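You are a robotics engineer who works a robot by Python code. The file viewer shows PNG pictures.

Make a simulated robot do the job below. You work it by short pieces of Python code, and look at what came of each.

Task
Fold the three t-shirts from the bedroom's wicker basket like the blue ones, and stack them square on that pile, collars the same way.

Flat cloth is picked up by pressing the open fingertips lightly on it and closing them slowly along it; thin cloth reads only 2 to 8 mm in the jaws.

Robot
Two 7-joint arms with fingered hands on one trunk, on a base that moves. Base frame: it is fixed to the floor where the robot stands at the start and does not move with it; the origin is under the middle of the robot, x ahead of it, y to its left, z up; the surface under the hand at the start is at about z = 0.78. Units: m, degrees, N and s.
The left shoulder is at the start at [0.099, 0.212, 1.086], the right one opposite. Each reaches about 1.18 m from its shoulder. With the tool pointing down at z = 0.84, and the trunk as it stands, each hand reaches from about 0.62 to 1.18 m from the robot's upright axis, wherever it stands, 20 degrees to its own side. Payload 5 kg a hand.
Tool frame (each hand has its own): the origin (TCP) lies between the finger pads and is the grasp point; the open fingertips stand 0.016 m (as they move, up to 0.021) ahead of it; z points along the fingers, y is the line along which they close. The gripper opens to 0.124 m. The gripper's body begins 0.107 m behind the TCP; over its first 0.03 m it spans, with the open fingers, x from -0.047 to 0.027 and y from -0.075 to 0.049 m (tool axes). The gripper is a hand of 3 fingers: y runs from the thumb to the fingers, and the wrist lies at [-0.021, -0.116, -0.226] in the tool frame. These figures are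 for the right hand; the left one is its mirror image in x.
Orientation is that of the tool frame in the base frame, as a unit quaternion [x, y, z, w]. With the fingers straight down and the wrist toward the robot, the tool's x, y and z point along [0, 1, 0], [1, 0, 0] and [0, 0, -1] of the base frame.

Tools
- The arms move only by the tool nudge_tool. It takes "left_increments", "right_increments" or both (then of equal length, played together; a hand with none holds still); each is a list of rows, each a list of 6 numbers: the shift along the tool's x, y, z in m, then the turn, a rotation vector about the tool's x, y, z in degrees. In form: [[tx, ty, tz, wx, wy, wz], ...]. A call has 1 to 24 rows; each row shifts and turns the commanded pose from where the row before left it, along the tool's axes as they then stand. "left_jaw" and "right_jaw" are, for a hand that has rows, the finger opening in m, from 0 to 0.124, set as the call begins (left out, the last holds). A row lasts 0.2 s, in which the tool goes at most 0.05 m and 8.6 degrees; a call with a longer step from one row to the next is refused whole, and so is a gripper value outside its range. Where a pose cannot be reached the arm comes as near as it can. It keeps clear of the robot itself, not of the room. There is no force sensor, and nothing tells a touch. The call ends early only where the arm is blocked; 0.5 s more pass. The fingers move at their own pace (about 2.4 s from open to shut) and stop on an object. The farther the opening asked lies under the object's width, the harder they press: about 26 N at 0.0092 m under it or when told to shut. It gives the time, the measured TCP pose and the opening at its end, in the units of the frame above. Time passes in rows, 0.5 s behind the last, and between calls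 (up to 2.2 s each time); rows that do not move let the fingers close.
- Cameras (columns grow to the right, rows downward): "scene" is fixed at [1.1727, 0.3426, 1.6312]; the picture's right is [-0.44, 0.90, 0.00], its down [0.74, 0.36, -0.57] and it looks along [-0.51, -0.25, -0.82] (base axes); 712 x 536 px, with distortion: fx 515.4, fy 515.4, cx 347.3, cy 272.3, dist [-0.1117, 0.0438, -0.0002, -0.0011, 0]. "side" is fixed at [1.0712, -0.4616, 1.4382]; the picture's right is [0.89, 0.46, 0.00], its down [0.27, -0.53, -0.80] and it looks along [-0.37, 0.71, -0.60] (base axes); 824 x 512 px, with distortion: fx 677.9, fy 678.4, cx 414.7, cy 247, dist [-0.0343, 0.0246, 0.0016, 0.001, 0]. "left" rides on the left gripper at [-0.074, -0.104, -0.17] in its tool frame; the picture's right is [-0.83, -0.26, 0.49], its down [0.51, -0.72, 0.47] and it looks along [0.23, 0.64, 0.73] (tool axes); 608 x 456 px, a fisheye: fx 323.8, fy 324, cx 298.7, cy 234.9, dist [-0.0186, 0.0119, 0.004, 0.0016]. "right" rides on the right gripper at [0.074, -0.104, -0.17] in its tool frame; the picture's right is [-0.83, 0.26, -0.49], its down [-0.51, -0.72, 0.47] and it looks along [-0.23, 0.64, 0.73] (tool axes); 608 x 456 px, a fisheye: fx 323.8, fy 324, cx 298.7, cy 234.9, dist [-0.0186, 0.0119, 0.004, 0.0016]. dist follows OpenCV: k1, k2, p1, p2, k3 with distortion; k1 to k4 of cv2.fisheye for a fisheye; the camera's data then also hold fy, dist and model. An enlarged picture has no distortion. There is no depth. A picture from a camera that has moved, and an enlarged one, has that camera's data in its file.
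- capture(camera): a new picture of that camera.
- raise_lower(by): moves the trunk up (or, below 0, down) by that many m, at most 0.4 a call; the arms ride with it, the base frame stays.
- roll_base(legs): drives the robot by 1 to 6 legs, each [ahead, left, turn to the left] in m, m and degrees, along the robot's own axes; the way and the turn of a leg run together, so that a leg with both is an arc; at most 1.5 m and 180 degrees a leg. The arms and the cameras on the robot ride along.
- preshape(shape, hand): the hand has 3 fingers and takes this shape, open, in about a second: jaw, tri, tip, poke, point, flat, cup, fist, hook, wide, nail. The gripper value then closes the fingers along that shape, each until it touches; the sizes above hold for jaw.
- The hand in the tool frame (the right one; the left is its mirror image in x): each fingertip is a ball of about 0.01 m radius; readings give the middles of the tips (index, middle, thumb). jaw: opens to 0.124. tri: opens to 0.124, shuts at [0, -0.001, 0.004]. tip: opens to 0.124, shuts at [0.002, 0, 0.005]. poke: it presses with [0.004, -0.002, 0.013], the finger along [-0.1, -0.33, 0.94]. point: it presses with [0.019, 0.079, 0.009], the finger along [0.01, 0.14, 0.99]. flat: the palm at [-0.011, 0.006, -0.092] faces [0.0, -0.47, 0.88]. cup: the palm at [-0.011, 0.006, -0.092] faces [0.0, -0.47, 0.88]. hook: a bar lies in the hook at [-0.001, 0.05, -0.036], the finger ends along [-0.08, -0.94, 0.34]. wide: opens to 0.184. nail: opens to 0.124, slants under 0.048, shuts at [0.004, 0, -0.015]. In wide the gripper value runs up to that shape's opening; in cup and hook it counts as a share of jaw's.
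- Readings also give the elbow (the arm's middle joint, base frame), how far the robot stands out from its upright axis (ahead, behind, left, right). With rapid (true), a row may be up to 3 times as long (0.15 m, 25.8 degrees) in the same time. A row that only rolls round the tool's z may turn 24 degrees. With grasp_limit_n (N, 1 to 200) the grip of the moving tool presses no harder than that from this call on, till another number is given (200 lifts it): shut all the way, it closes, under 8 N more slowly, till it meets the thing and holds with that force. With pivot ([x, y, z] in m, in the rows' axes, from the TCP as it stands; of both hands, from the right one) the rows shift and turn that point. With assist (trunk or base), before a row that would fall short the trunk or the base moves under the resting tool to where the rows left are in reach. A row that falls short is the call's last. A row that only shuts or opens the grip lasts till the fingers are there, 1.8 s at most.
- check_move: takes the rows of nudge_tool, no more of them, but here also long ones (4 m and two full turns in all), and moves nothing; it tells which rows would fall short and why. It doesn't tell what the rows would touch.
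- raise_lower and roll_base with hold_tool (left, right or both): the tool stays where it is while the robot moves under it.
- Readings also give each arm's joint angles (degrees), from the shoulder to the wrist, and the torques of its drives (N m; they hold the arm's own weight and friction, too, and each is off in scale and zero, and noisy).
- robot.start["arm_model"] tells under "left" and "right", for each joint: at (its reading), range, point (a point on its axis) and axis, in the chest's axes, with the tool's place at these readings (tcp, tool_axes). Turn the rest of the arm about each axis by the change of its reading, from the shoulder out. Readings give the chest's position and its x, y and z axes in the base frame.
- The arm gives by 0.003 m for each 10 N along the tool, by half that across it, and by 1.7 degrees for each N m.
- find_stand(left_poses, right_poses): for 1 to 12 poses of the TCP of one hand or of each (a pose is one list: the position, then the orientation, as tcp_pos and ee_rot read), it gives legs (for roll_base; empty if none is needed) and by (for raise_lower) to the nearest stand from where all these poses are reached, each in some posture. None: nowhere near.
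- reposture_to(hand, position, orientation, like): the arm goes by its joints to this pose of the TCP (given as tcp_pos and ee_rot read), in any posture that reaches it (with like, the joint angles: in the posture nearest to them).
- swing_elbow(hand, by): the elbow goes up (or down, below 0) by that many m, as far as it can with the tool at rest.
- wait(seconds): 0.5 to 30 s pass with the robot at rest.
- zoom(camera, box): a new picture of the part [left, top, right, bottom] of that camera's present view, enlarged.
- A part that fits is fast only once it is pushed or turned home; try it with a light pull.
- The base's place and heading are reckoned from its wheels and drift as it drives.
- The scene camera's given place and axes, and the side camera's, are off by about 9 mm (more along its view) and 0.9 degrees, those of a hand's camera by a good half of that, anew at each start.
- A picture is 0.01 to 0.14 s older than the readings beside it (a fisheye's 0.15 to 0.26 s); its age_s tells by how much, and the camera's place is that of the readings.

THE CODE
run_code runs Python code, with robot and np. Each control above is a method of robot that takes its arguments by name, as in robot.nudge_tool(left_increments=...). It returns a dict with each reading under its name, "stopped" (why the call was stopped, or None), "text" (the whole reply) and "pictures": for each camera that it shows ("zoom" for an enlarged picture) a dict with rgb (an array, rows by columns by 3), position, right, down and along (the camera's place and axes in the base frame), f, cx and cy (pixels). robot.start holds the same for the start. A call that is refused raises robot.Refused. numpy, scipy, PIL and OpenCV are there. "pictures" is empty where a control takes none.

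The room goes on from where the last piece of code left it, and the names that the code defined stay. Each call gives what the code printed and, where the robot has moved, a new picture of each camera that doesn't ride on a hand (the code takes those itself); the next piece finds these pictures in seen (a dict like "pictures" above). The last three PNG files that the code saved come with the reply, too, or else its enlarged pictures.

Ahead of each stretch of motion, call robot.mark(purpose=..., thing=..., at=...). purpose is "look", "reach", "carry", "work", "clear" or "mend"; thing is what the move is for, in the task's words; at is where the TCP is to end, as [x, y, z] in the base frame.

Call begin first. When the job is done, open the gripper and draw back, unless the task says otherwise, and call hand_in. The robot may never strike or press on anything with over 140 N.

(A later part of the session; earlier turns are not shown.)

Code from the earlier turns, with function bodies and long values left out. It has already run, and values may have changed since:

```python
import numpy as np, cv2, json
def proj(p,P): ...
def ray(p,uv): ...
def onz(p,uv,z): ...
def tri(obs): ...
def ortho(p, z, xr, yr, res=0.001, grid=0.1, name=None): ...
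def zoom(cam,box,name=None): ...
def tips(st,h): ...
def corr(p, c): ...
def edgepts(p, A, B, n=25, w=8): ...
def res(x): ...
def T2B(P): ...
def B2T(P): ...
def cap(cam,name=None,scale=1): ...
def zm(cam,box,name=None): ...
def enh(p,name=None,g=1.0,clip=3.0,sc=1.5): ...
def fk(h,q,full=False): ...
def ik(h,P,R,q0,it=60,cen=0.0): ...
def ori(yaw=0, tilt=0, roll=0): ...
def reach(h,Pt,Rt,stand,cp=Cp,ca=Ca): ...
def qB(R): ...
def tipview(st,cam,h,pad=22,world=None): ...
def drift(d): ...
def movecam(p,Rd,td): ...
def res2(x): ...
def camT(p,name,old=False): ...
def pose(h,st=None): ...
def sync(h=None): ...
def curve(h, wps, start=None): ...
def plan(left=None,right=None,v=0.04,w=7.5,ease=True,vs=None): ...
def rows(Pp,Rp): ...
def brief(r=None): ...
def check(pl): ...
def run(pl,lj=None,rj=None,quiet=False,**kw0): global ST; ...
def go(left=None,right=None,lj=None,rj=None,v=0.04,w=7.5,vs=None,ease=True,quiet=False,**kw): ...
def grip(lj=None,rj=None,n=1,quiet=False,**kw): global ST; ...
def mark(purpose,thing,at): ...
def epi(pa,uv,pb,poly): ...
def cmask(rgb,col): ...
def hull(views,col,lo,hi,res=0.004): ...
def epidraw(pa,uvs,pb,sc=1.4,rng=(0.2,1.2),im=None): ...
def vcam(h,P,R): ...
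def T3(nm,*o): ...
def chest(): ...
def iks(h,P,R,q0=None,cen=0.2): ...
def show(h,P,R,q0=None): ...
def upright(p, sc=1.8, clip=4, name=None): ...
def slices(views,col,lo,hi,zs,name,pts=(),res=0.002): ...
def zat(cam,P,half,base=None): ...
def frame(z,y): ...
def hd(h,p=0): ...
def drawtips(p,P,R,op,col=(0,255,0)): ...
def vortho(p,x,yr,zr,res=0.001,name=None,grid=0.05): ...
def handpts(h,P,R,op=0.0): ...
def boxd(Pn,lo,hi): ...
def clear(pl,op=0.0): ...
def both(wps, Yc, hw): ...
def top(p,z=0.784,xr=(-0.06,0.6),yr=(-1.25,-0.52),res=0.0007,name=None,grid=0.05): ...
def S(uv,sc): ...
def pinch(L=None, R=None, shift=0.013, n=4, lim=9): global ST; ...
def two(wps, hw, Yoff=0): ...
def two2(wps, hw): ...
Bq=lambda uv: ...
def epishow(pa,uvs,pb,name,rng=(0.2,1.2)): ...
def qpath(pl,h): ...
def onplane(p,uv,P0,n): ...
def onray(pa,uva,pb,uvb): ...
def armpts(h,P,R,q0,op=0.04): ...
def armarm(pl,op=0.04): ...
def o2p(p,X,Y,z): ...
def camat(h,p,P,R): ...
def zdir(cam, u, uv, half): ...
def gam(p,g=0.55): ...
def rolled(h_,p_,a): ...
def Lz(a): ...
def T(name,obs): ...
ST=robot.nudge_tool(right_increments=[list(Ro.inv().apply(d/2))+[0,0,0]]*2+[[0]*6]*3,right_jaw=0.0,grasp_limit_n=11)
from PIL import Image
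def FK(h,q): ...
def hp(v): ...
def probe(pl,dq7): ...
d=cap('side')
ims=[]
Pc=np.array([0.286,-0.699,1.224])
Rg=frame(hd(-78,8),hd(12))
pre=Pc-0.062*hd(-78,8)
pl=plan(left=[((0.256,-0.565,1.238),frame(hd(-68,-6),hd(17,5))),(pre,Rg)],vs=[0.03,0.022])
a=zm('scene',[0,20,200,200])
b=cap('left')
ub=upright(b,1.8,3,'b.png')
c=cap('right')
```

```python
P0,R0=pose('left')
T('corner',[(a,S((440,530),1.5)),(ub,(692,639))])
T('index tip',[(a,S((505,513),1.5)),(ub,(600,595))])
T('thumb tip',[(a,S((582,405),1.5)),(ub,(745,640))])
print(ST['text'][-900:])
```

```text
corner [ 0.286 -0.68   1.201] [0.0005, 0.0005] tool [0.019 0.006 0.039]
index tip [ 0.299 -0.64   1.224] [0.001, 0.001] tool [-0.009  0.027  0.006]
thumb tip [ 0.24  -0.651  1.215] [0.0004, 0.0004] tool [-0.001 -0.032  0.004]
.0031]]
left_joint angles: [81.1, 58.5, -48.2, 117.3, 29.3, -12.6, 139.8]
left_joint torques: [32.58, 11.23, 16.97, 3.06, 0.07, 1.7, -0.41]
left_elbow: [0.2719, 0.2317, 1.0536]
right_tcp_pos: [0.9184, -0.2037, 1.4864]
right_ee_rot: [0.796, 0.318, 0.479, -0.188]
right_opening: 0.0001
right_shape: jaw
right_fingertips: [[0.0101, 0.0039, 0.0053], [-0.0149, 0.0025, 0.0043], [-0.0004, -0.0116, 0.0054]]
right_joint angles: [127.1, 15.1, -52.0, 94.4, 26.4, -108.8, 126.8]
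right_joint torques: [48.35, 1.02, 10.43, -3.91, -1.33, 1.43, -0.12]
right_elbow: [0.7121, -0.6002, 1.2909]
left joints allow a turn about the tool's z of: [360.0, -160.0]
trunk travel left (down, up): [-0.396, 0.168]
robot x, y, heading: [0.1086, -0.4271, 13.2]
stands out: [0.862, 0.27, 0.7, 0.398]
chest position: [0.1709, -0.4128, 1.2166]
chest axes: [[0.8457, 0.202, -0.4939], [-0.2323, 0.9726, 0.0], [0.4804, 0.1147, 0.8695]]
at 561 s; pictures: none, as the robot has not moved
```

```python
Pc=np.array([0.296,-0.701,1.223])
mark('reach','green t-shirt: second hem corner',Pc)
go(left=[((0.286,-0.665,1.218),Rg),(Pc,Rg)],v=0.016)
a=zm('scene',[0,20,200,200]); enh(a,'a.png')
b=cap('left'); ub=upright(b,1.8,3,'b.png')
c=cap('right'); top(c,1.215,(0.2,0.45),(-0.85,-0.58),res=0.0004,name='c.png')
```

```text
t=563.0 stop=None
 left p=[ 0.2939 -0.7021  1.2223] err=[-2.1 -1.1 -0.7] 0.2deg open=0.0373 q=[ 83  49 -48 115  28 -19 137] el=[-0.14 -0.19  1.03]
 right p=[ 0.338  -0.7191  1.4864] err=[-2.   0.9  1.4] 0.4deg open=0.0001 q=[ 127   15  -52   94   26 -109  127] el=[ 0.04 -1.06  1.29]
at 565 s; pictures: scene, side, a.png, b.png, c.png
```

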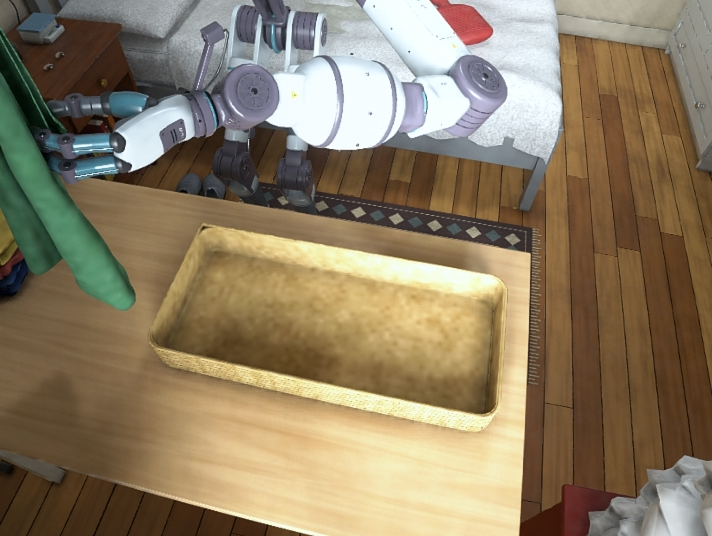

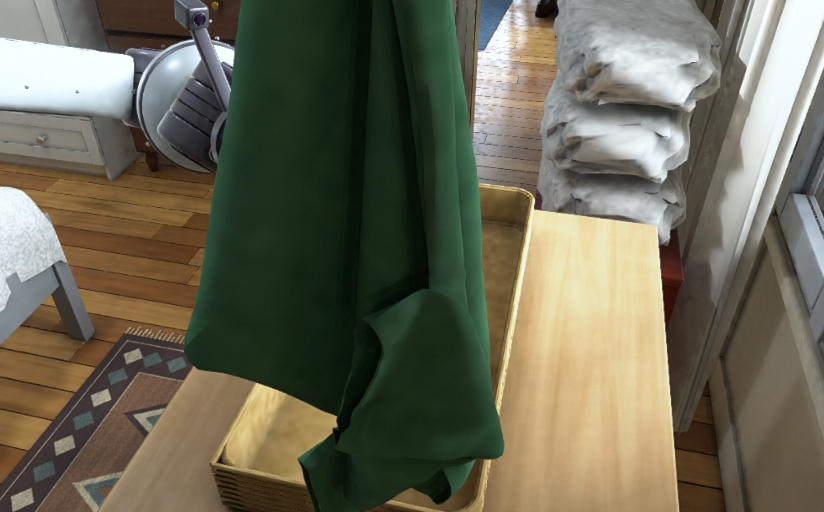

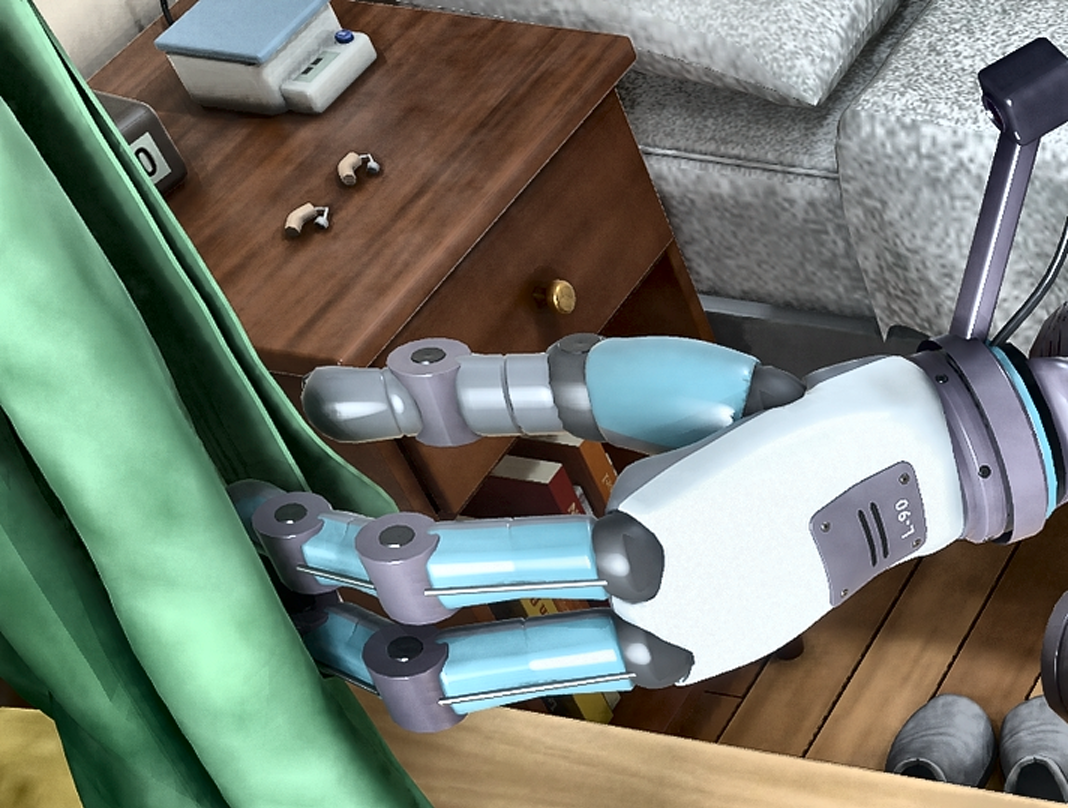

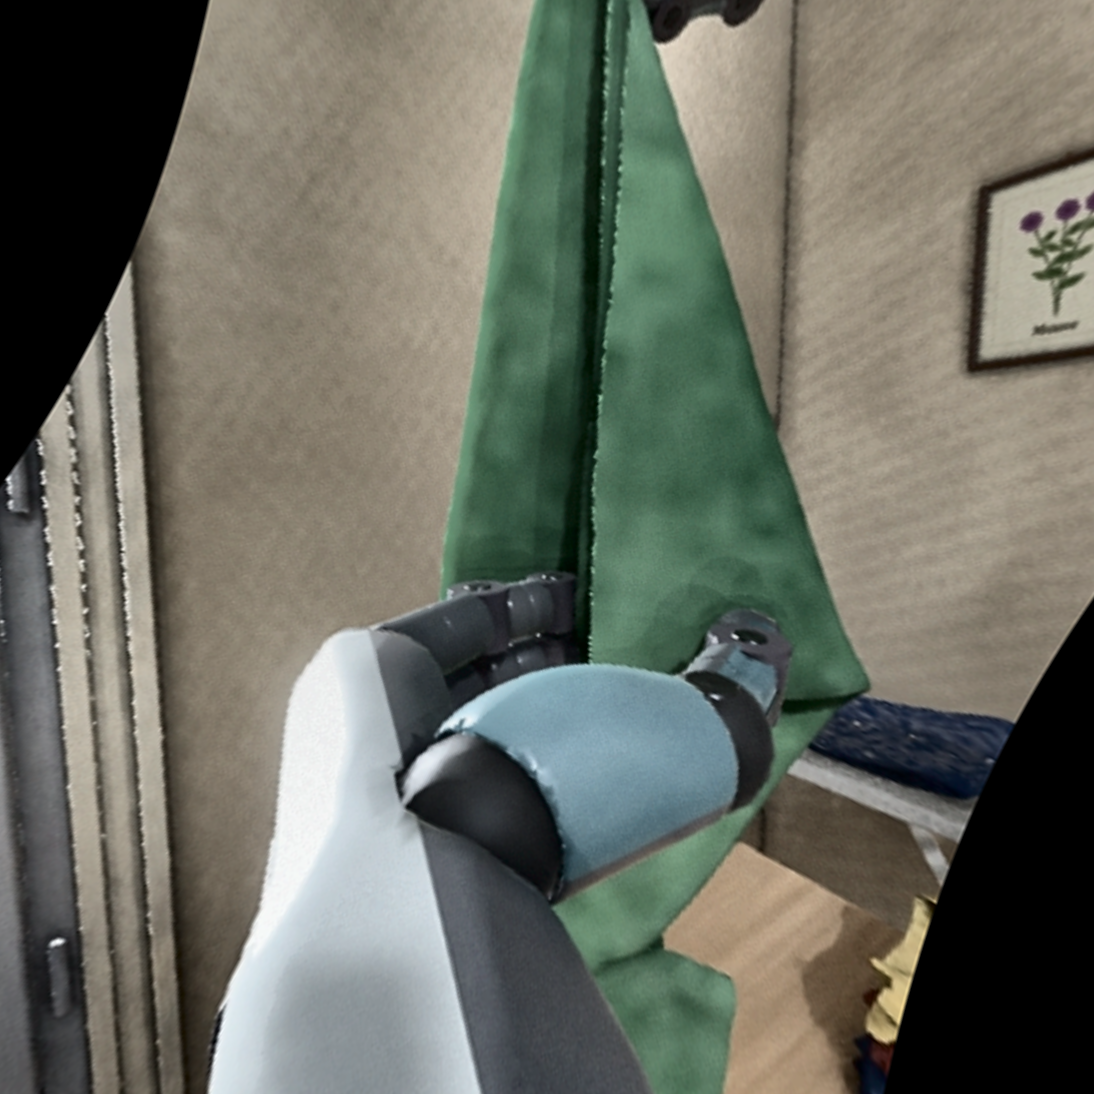

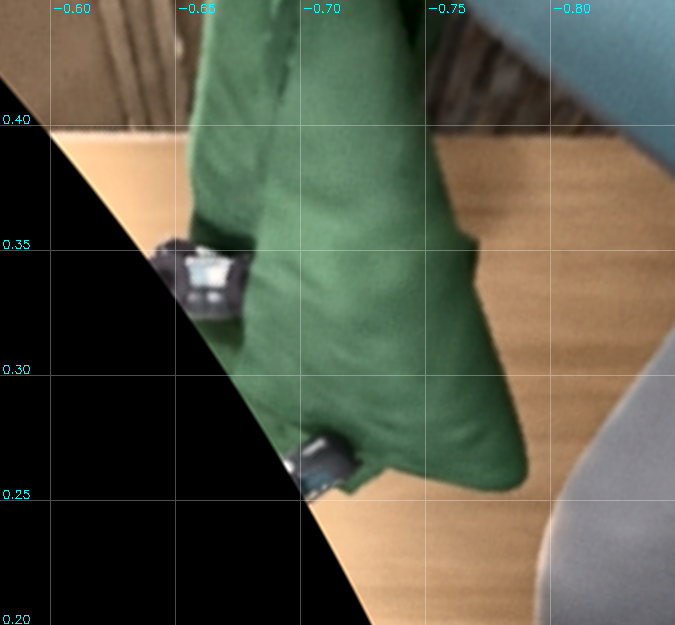

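```python
grip(lj=0.0,n=4,grasp_limit_n=10)
a=zm('scene',[0,20,200,200]); enh(a,'a.png')
b=cap('left'); ub=upright(b,1.8,3,'b.png')
Lw=[((0.275,-0.645,1.262),frame(hd(-82,-8),hd(8))),((0.24,-0.615,1.32),ori(3,0,-62)),((0.20,-0.622,1.37),ori(0,0,-45))]
Rw=[((0.31,-0.77,1.467),ori(-40,0,58)),((0.26,-0.838,1.42),ori(-20,0,52)),((0.20,-0.892,1.37),ori(0,0,45))]
pl=plan(left=Lw,right=Rw,v=0.03)
print(np.linalg.norm(pl['left'][0]-pl['right'][0],axis=1).round(3))
clear(pl); armarm(pl,0); qpath(pl,'left')
```

```text
t=567.0 stop=None
 left p=[ 0.294  -0.7022  1.222 ] err=[-2.  -1.2 -1. ] 0.2deg open=0.0000 q=[ 83  49 -48 115  28 -19 137] el=[-0.14 -0.19  1.03]
 right p=[ 0.3381 -0.7192  1.4863] err=[-1.9  0.8  1.3] 0.4deg open=0.0001 q=[ 127   15  -52   94   26 -109  127] el=[ 0.04 -1.06  1.29]
[0.266 0.261 0.252 0.245 0.24  0.239 0.242 0.246 0.252 0.26  0.267 0.27 ]
left clear: basket 0.253@0 table 0.331 pile 0.420 arm 0.205 ikerr 0.000 end q [149  60 -88 109 104 -56  71]
right clear: basket 0.545@11 table 0.565 pile 0.468 arm 0.311 ikerr 0.000 end q [106  43 -27 108  82 -90  70]
hand-hand 0.199@5
arm-arm [0.219 0.215 0.209 0.204 0.201 0.199 0.203 0.208 0.215 0.221 0.227 0.229]
[[ 83  49 -49 115  28 -19 137 -14 -19 103   0]
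 [115  63 -78 114  59 -14 118 -17 -13 119   0]
 [137  65 -90 112 100 -30  78 -20 -12 128   0]
 [146  62 -88 109 103 -50  72 -19 -13 132   0]]
at 568 s; pictures: scene, side, a.png, b.png
```

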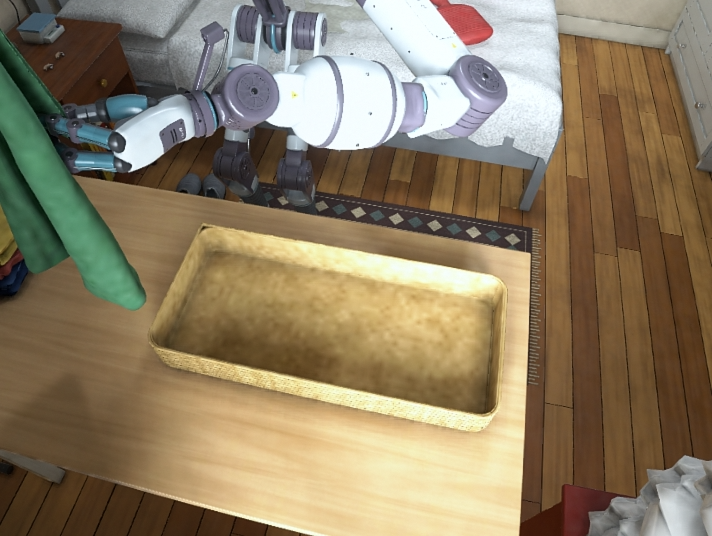

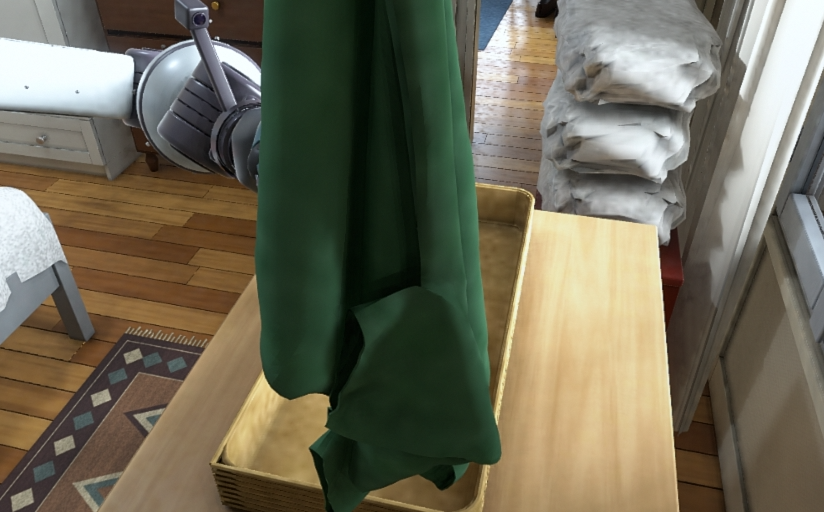

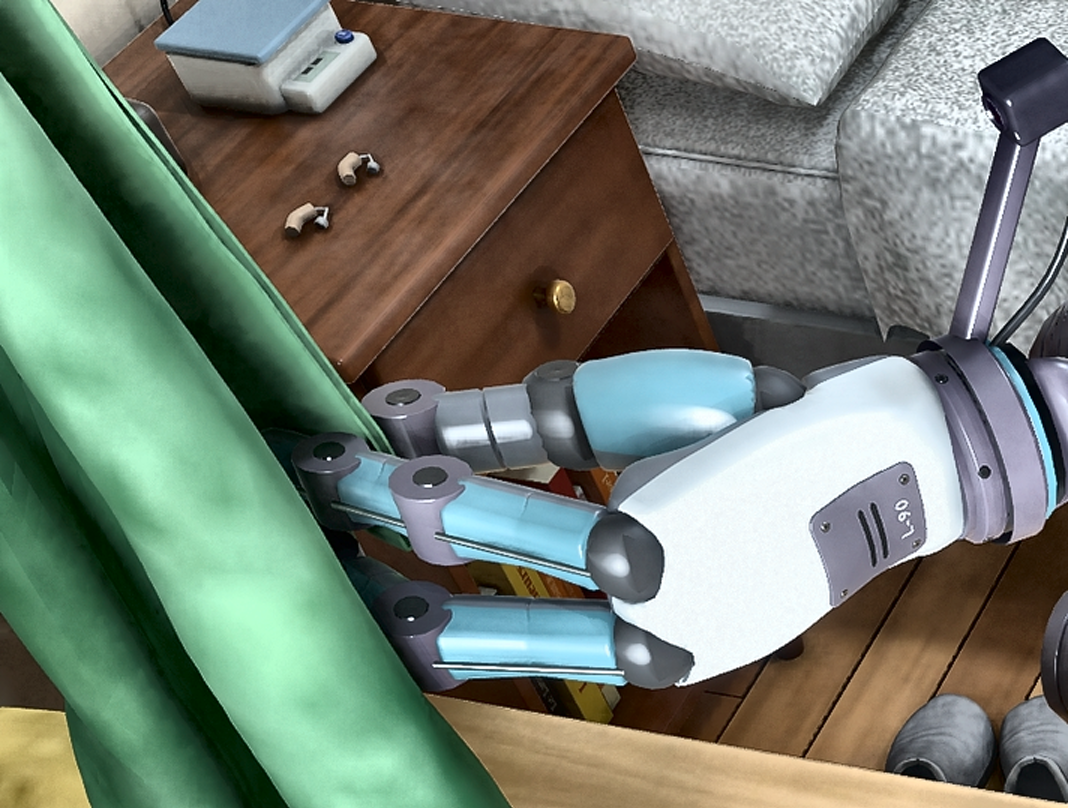

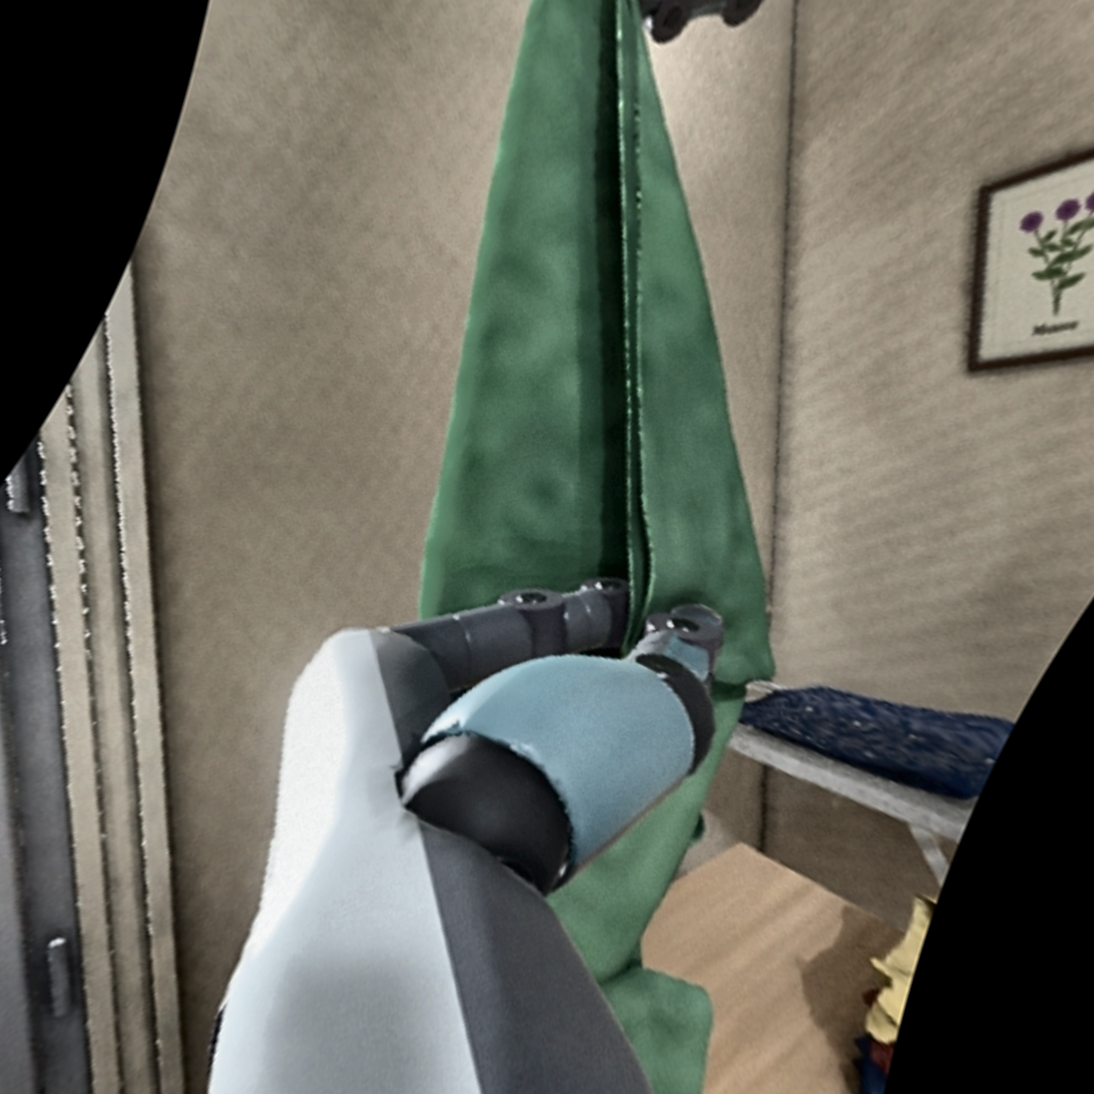

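```python
Lw=[((0.272,-0.648,1.262),frame(hd(-70,-10),hd(20))),((0.238,-0.617,1.32),ori(12,0,-60)),((0.20,-0.622,1.37),ori(0,0,-45))]
pl=plan(left=Lw,right=Rw,v=0.026)
qpath(pl,'left'); r=check(pl)
if 'every row' in r['text']:
    mark('work','green t-shirt: spread it by the hem',(0.20,-0.622,1.37))
    run(pl)
    a=zm('scene',[0,0,330,300]); enh(a,'a.png')
    b=cap('left'); ub=upright(b,1.5,3,'b.png')
    c=cap('right'); uc=upright(c,1.5,3,'c.png')
```

```text
[[ 83  49 -49 115  28 -19 137 -14 -19 103   0]
 [ 99  59 -57 121  41 -33 131 -16 -14 113   0]
 [116  64 -65 118  71 -43 104 -18 -12 121   0]
 [126  61 -64 113  89 -57  83 -16 -13 125   0]
 [130  57 -64 109  96 -67  73 -14 -15 128   0]]
check: every row is in reach
left fingertips at the last pose, as now bent (base frame): [[0.768, -0.152, 1.371], [0.762, -0.134, 1.355], [0.749, -0.148, 1.364]]
right fingertips at the last pose, as now bent (base frame): [[0.823, -0.393, 1.375], [0.826, -0.411, 1.358], [0.809, -0.404, 1.368]]
t=571.6 stop=None
 left p=[ 0.1978 -0.6226  1.3681] err=[-2.2 -0.6 -1.9] 0.4deg open=0.0000 q=[128  57 -61 109  95 -68  73] el=[-0.14 -0.16  1.27]
 right p=[ 0.1964 -0.8915  1.3728] err=[-3.6  0.5  2.8] 0.2deg open=0.0001 q=[106  42 -25 108  81 -92  70] el=[-0.06 -1.27  1.15]
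at 575 s; pictures: scene, side, a.png, b.png, c.png
```

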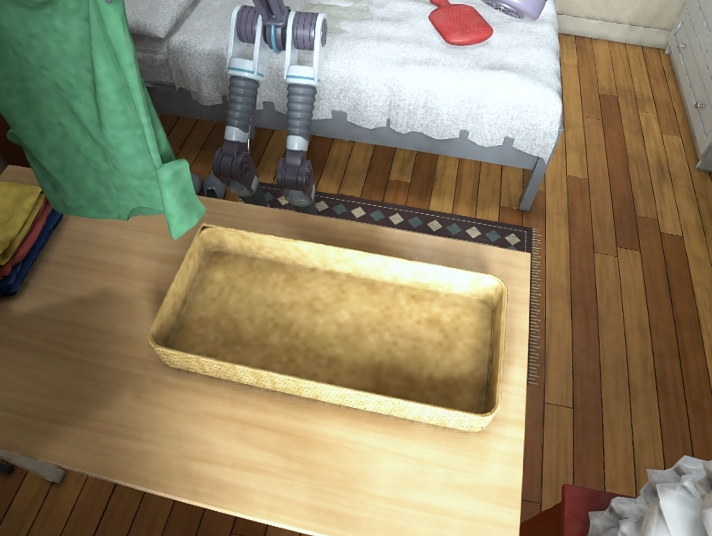

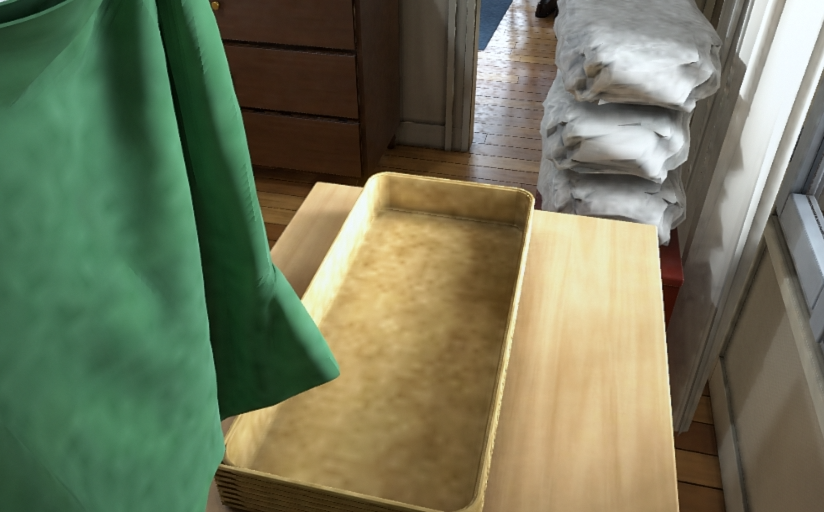

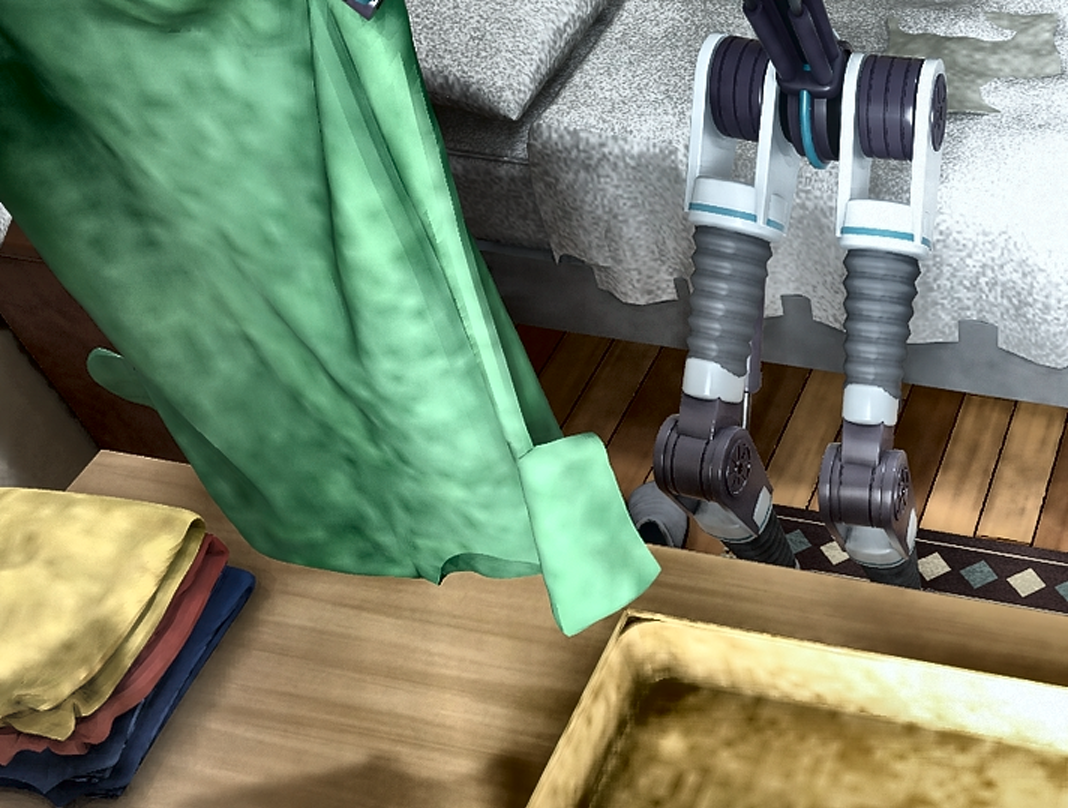

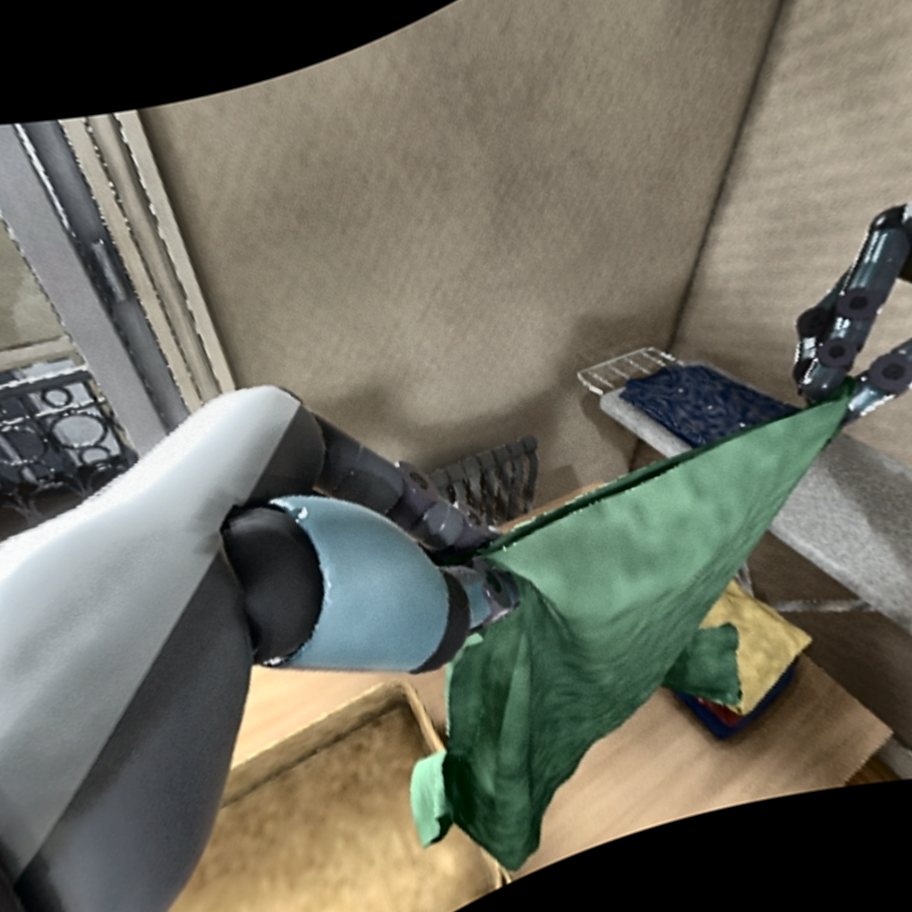

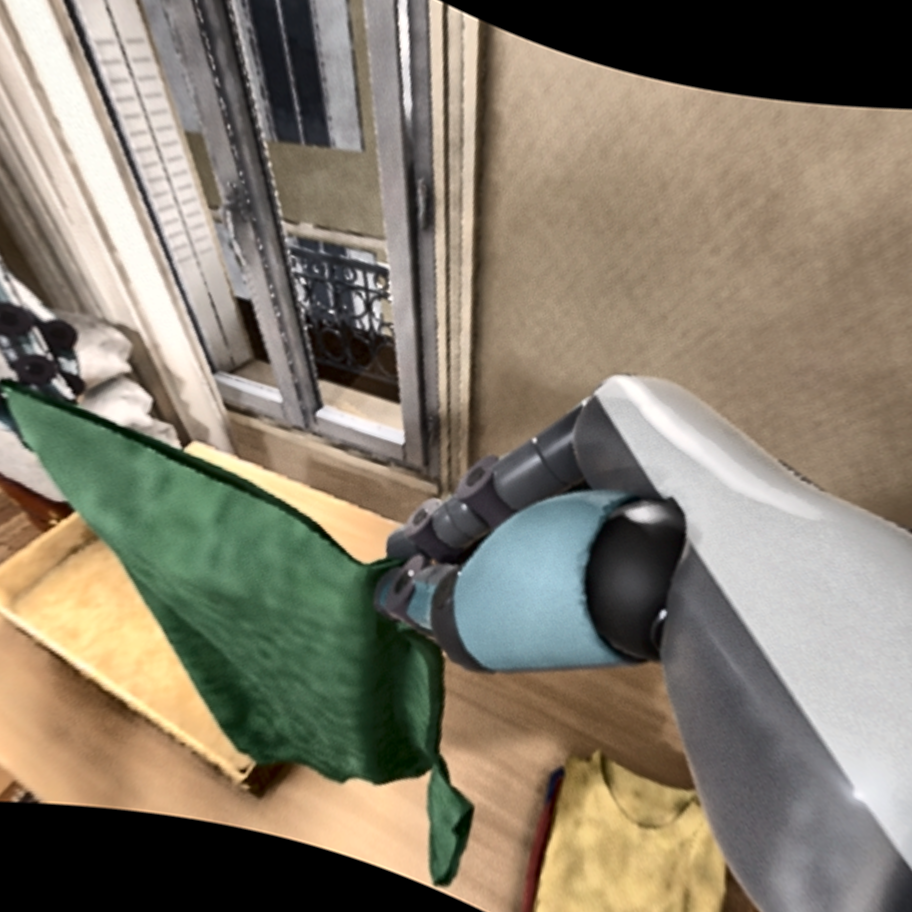

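```python
a=zm('scene',[0,100,250,270]); enh(a,'a.png')
b=cap('left'); c=cap('right'); d=cap('side'); e=cap('scene')
ims=[]
for p in (e,b,c,d):
    top(p,0.93,(0.05,0.35),(-1.05,-0.5),res=0.0008,name='t.png'); ims.append(np.array(Image.open('t.png').convert('RGB')))
Image.fromarray(np.vstack([np.hstack(ims[:2]),np.hstack(ims[2:])])).save('b.png')
z=zm('side',[0,0,420,512]); enh(z,'t.png')
```

```text
at 577 s; pictures: a.png, b.png, t.png
```

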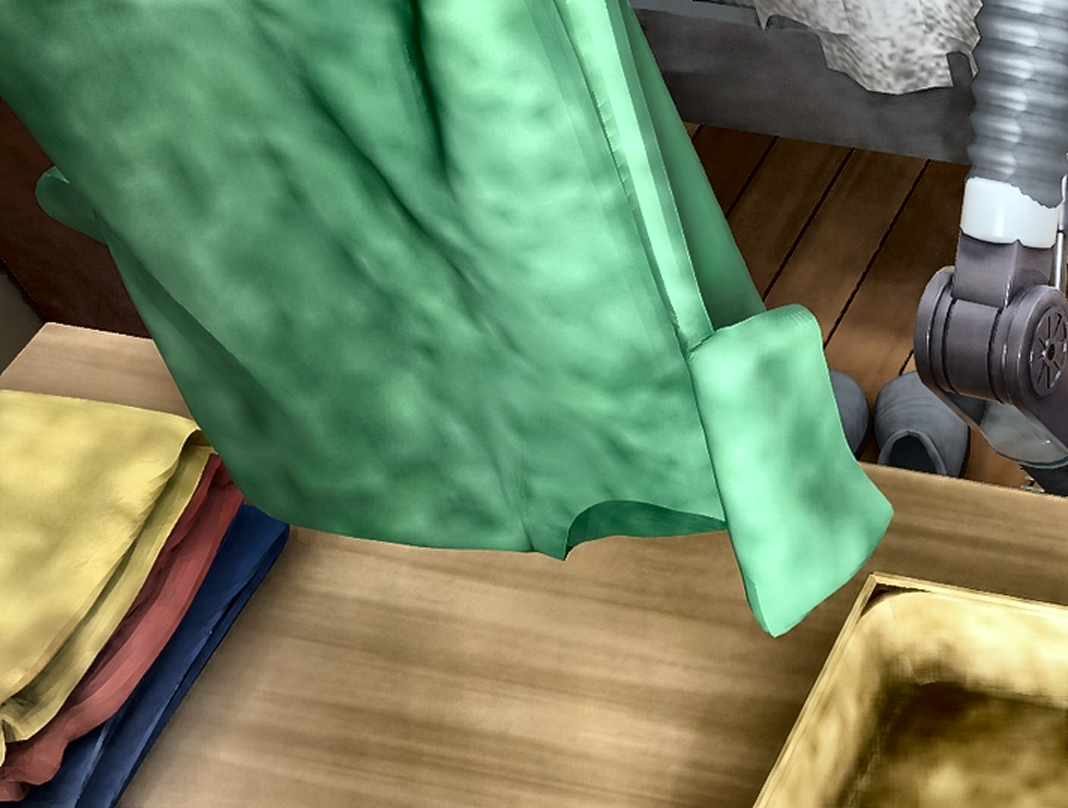

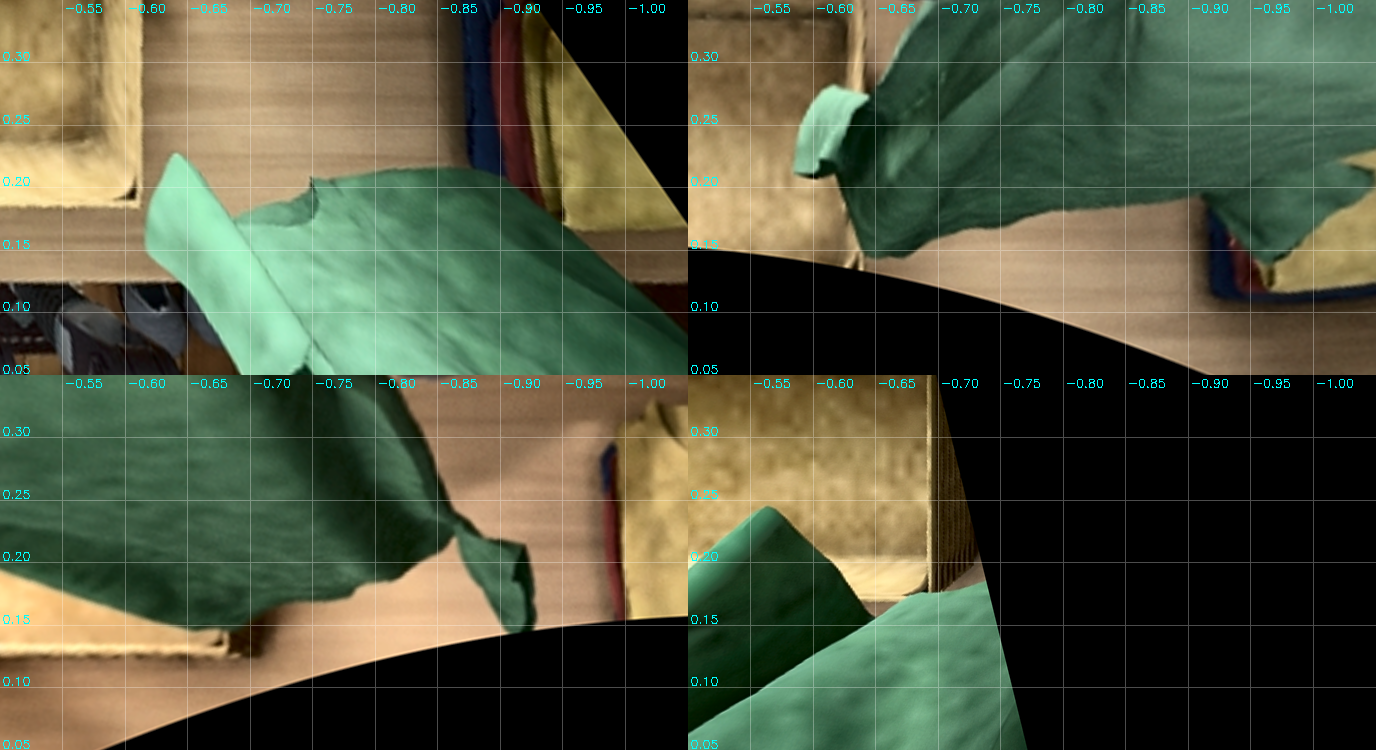

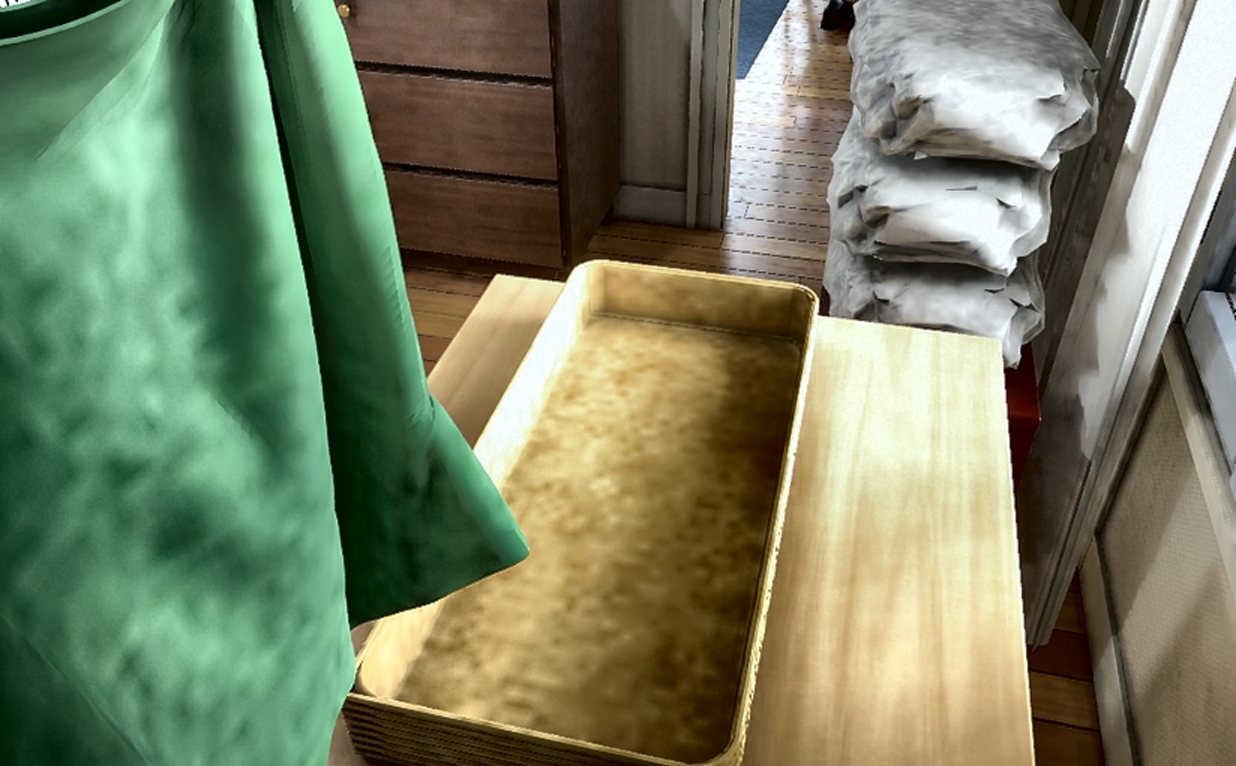

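```python
def laypl(Lw_,Rw_,vs):
    L=[((x,y+hw,z),ori(-ya,ti,-ro)) for x,y,z,ro,ya,ti,hw in Lw_]
    R=[((x,y-hw,z),ori(ya,ti,ro)) for x,y,z,ro,ya,ti,hw in Rw_]
    return plan(left=L,right=R,vs=vs)
h=0.139
base=[(0.08,-0.765,1.37),(-0.045,-0.775,1.31),(-0.055,-0.78,1.175),(0.025,-0.826,1.115),(0.15,-0.83,1.035),(0.375,-0.828,0.895),(0.48,-0.828,0.803)]
Ro=[(45,12,0),(48,33,0),(48,36,0),(40,28,0),(28,15,0),(12,0,0),(10,0,0)]
vs=[0.032,0.028,0.028,0.024,0.032,0.035,0.025]
for Lo in (Ro,[(40,12,0),(40,30,-8),(34,33,-12),(28,24,-8),(20,12,0),(10,0,0),(8,0,0)],[(38,12,-5),(34,25,-15),(25,25,-20),(20,20,-14),(15,10,-4),(8,0,0),(8,0,0)]):
    pl=laypl([b_+o+(h,) for b_,o in zip(base,Lo)],[b_+o+(h,) for b_,o in zip(base,Ro)],vs)
    r=check(pl); clear(pl); qpath(pl,'left')
qpath(pl,'right'); armarm(pl,0)
```

```text
check: every row is in reach
left fingertips at the last pose, as now bent (base frame): [[1.055, -0.152, 0.798], [1.049, -0.129, 0.794], [1.038, -0.145, 0.797]]
right fingertips at the last pose, as now bent (base frame): [[1.114, -0.402, 0.802], [1.118, -0.426, 0.798], [1.101, -0.415, 0.8]]
left clear: basket 0.017@33 table 0.005 pile 0.251 arm 0.094 ikerr 0.000 end q [102  25 -82  66  54 -51  53]
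right clear: basket 0.274@38 table 0.005 pile 0.005 arm 0.107 ikerr 0.000 end q [ 80  24 -34  67  38 -65  21]
hand-hand 0.141@38
[[128  57 -61 108  95 -68  73 -14 -15 127   0]
 [128  61 -57 115 103 -68  69 -17 -13 126   0]
 [125  66 -53 122 115 -67  63 -20 -11 125   0]
 [118  71 -50 129 126 -63  51 -24  -9 122   0]
 [110  75 -52 134 126 -57  42 -27  -8 120   0]
 [103  77 -57 138 121 -51  37 -28  -8 119   0]
 [105  69 -62 136 102 -51  50 -22 -10 117   0]
 [106  63 -67 131  86 -54  59 -18 -12 116   0]
 [106  56 -71 124  71 -58  65 -13 -16 115   0]
 [105  49 -75 113  62 -61  65  -8 -20 113   0]
 [105  40 -79  99  55 -62  65  -4 -25 112   0]
 [104  33 -81  85  52 -59  62  -1 -30 110   0]
 [103  27 -82  71  53 -53  56   1 -35 108   0]]
check: every row is in reach
left fingertips at the last pose, as now bent (base frame): [[1.055, -0.152, 0.797], [1.049, -0.129, 0.795], [1.038, -0.145, 0.797]]
right fingertips at the last pose, as now bent (base frame): [[1.114, -0.402, 0.802], [1.118, -0.426, 0.798], [1.101, -0.415, 0.8]]
left clear: basket 0.017@33 table 0.005 pile 0.245 arm 0.095 ikerr 0.000 end q [103  24 -83  66  53 -52  54]
right clear: basket 0.274@38 table 0.005 pile 0.005 arm 0.107 ikerr 0.000 end q [ 80  24 -34  67  38 -65  21]
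hand-hand 0.135@38
[[128  57 -61 108  95 -68  73 -14 -15 127   0]
 [129  60 -58 115 102 -71  69 -16 -14 127   0]
 [129  63 -54 120 113 -73  62 -18 -12 126   0]
 [124  66 -52 126 124 -73  53 -20 -11 124   0]
 [118  67 -55 131 122 -72  47 -21 -11 122   0]
 [114  68 -59 135 115 -69  45 -21 -10 120   0]
 [114  62 -64 134  99 -67  55 -16 -13 119   0]
 [112  58 -69 131  82 -66  63 -14 -15 118   0]
 [109  54 -74 126  65 -67  70 -11 -17 116   0]
 [108  47 -77 113  58 -66  68  -7 -21 114   0]
 [107  40 -80  99  53 -64  66  -4 -26 112   0]
 [105  33 -82  85  51 -60  62  -1 -31 111   0]
 [104  27 -83  71  52 -55  56   1 -35 109   0]]
check: every row is in reach
left fingertips at the last pose, as now bent (base frame): [[1.055, -0.152, 0.798], [1.049, -0.129, 0.795], [1.038, -0.145, 0.797]]
right fingertips at the last pose, as now bent (base frame): [[1.114, -0.402, 0.802], [1.118, -0.426, 0.798], [1.101, -0.415, 0.8]]
left clear: basket 0.017@33 table 0.005 pile 0.245 arm 0.095 ikerr 0.000 end q [104  25 -85  66  53 -52  54]
right clear: basket 0.274@38 table 0.005 pile 0.005 arm 0.107 ikerr 0.000 end q [ 80  24 -34  67  38 -65  21]
hand-hand 0.135@38
[[128  57 -61 108  95 -68  73 -14 -15 127   0]
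 [130  59 -58 113 104 -74  67 -15 -14 127   0]
 [131  60 -56 117 115 -79  61 -16 -14 128   0]
 [128  62 -55 124 123 -81  57 -17 -13 126   0]
 [124  63 -58 129 120 -81  54 -17 -13 124   0]
 [120  62 -62 134 111 -80  55 -17 -13 123   0]
 [119  57 -67 133  98 -78  61 -13 -15 122   0]
 [117  54 -72 130  83 -75  65 -11 -17 120   0]
 [113  51 -76 124  67 -73  70  -9 -19 118   0]
 [111  45 -80 112  60 -70  68  -6 -22 115   0]
 [108  39 -82  98  54 -66  66  -3 -27 113   0]
 [106  33 -84  85  51 -61  63  -1 -31 111   0]
 [104  27 -84  71  52 -54  57   1 -35 109   0]]
[[ 105   42  -25  108   81  -92   70   -6 -127  115    0]
 [ 103   45  -20  114   91  -93   69   -8 -129  114    0]
 [  98   48  -12  120  103  -94   67  -11 -131  112    0]
 [  87   49   -3  127  115  -92   61  -14 -132  107    0]
 [  73   49    2  131  114  -91   53  -18 -132  100    0]
 [  59   47    7  134  110  -91   45  -23 -131   95    0]
 [  56   49    7  130  102  -92   38  -25 -132   94    0]
 [  58   48    0  126   89  -90   35  -24 -132   94    0]
 [  62   46   -9  120   73  -87   35  -21 -130   94    0]
 [  67   41  -19  110   59  -84   33  -17 -127   94    0]
 [  72   36  -26   98   47  -81   31  -13 -123   94    0]
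 [  76   31  -31   85   40  -75   29  -10 -119   94    0]
 [  79   26  -33   72   38  -68   23   -7 -115   94    0]]
arm-arm [0.229 0.23  0.231 0.232 0.233 0.233 0.232 0.231 0.23  0.23  0.229 0.228
 0.227 0.227 0.226 0.226 0.226 0.227 0.227 0.228 0.229 0.23  0.231 0.232
 0.233 0.233 0.226 0.21  0.195 0.18  0.164 0.149 0.141 0.14  0.139 0.137
 0.136 0.135 0.135]
at 577 s; pictures: scene, side
```

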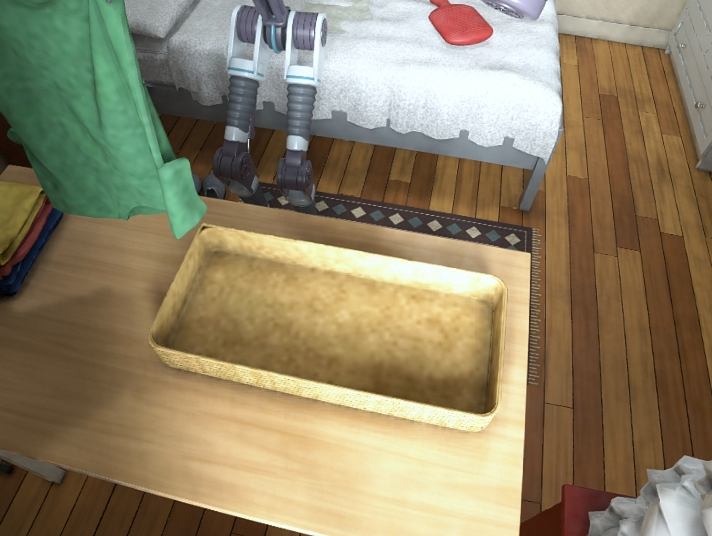

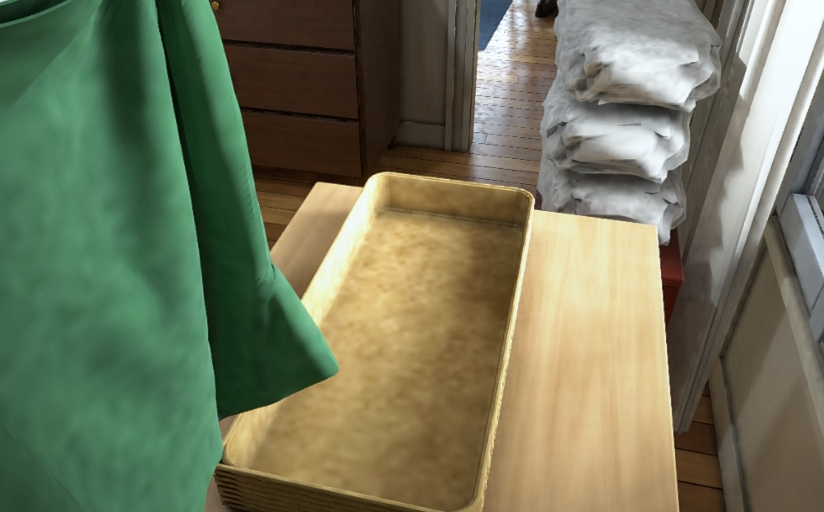

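```python
base=[(0.08,-0.765,1.37),(-0.045,-0.775,1.31),(-0.055,-0.78,1.175),(0.025,-0.826,1.115),(0.15,-0.83,1.04),(0.27,-0.828,0.98)]
Lo=[(38,6,-6),(32,12,-18),(25,12,-23),(20,10,-15),(15,5,-4),(11,2,0)]
Ro=[(45,12,0),(48,30,-4),(46,30,-6),(38,24,-3),(26,14,0),(15,6,0)]
pl=laypl([b_+o+(h,) for b_,o in zip(base,Lo)],[b_+o+(h,) for b_,o in zip(base,Ro)],[0.032,0.028,0.028,0.024,0.032,0.032])
r=check(pl); clear(pl)
if 'every row' in r['text']:
    mark('work','green t-shirt: lay it face down on the table',(0.48,-0.689,0.803))
    run(pl)
    a=zm('scene',[0,60,300,330]); enh(a,'a.png')
    b=cap('left'); enh(b,'b.png')
    c=cap('right'); enh(c,'c.png')
```

```text
check: every row is in reach
left fingertips at the last pose, as now bent (base frame): [[0.85, -0.201, 0.975], [0.845, -0.178, 0.971], [0.834, -0.194, 0.974]]
right fingertips at the last pose, as now bent (base frame): [[0.908, -0.451, 0.98], [0.914, -0.474, 0.973], [0.896, -0.465, 0.977]]
left clear: basket 0.106@29 table 0.182 pile 0.295 arm 0.261 ikerr 0.000 end q [113  44 -82 111  56 -71  72]
right clear: basket 0.316@29 table 0.181 pile 0.076 arm 0.160 ikerr 0.000 end q [ 72  41 -24 109  53 -86  35]
hand-hand 0.175@29
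t=583.7 stop=None
 left p=[ 0.2668 -0.6894  0.9786] err=[-3.2 -0.4 -1.4] 0.4deg open=0.0000 q=[113  44 -82 111  56 -70  72] el=[-0.05 -0.23  1.16]
 right p=[ 0.2683 -0.9687  0.9833] err=[-1.7 -1.7  3.3] 0.1deg open=0.0001 q=[ 72  41 -24 110  53 -87  35] el=[-0.15 -1.27  0.95]
at 585 s; pictures: scene, side, a.png, b.png, c.png
```

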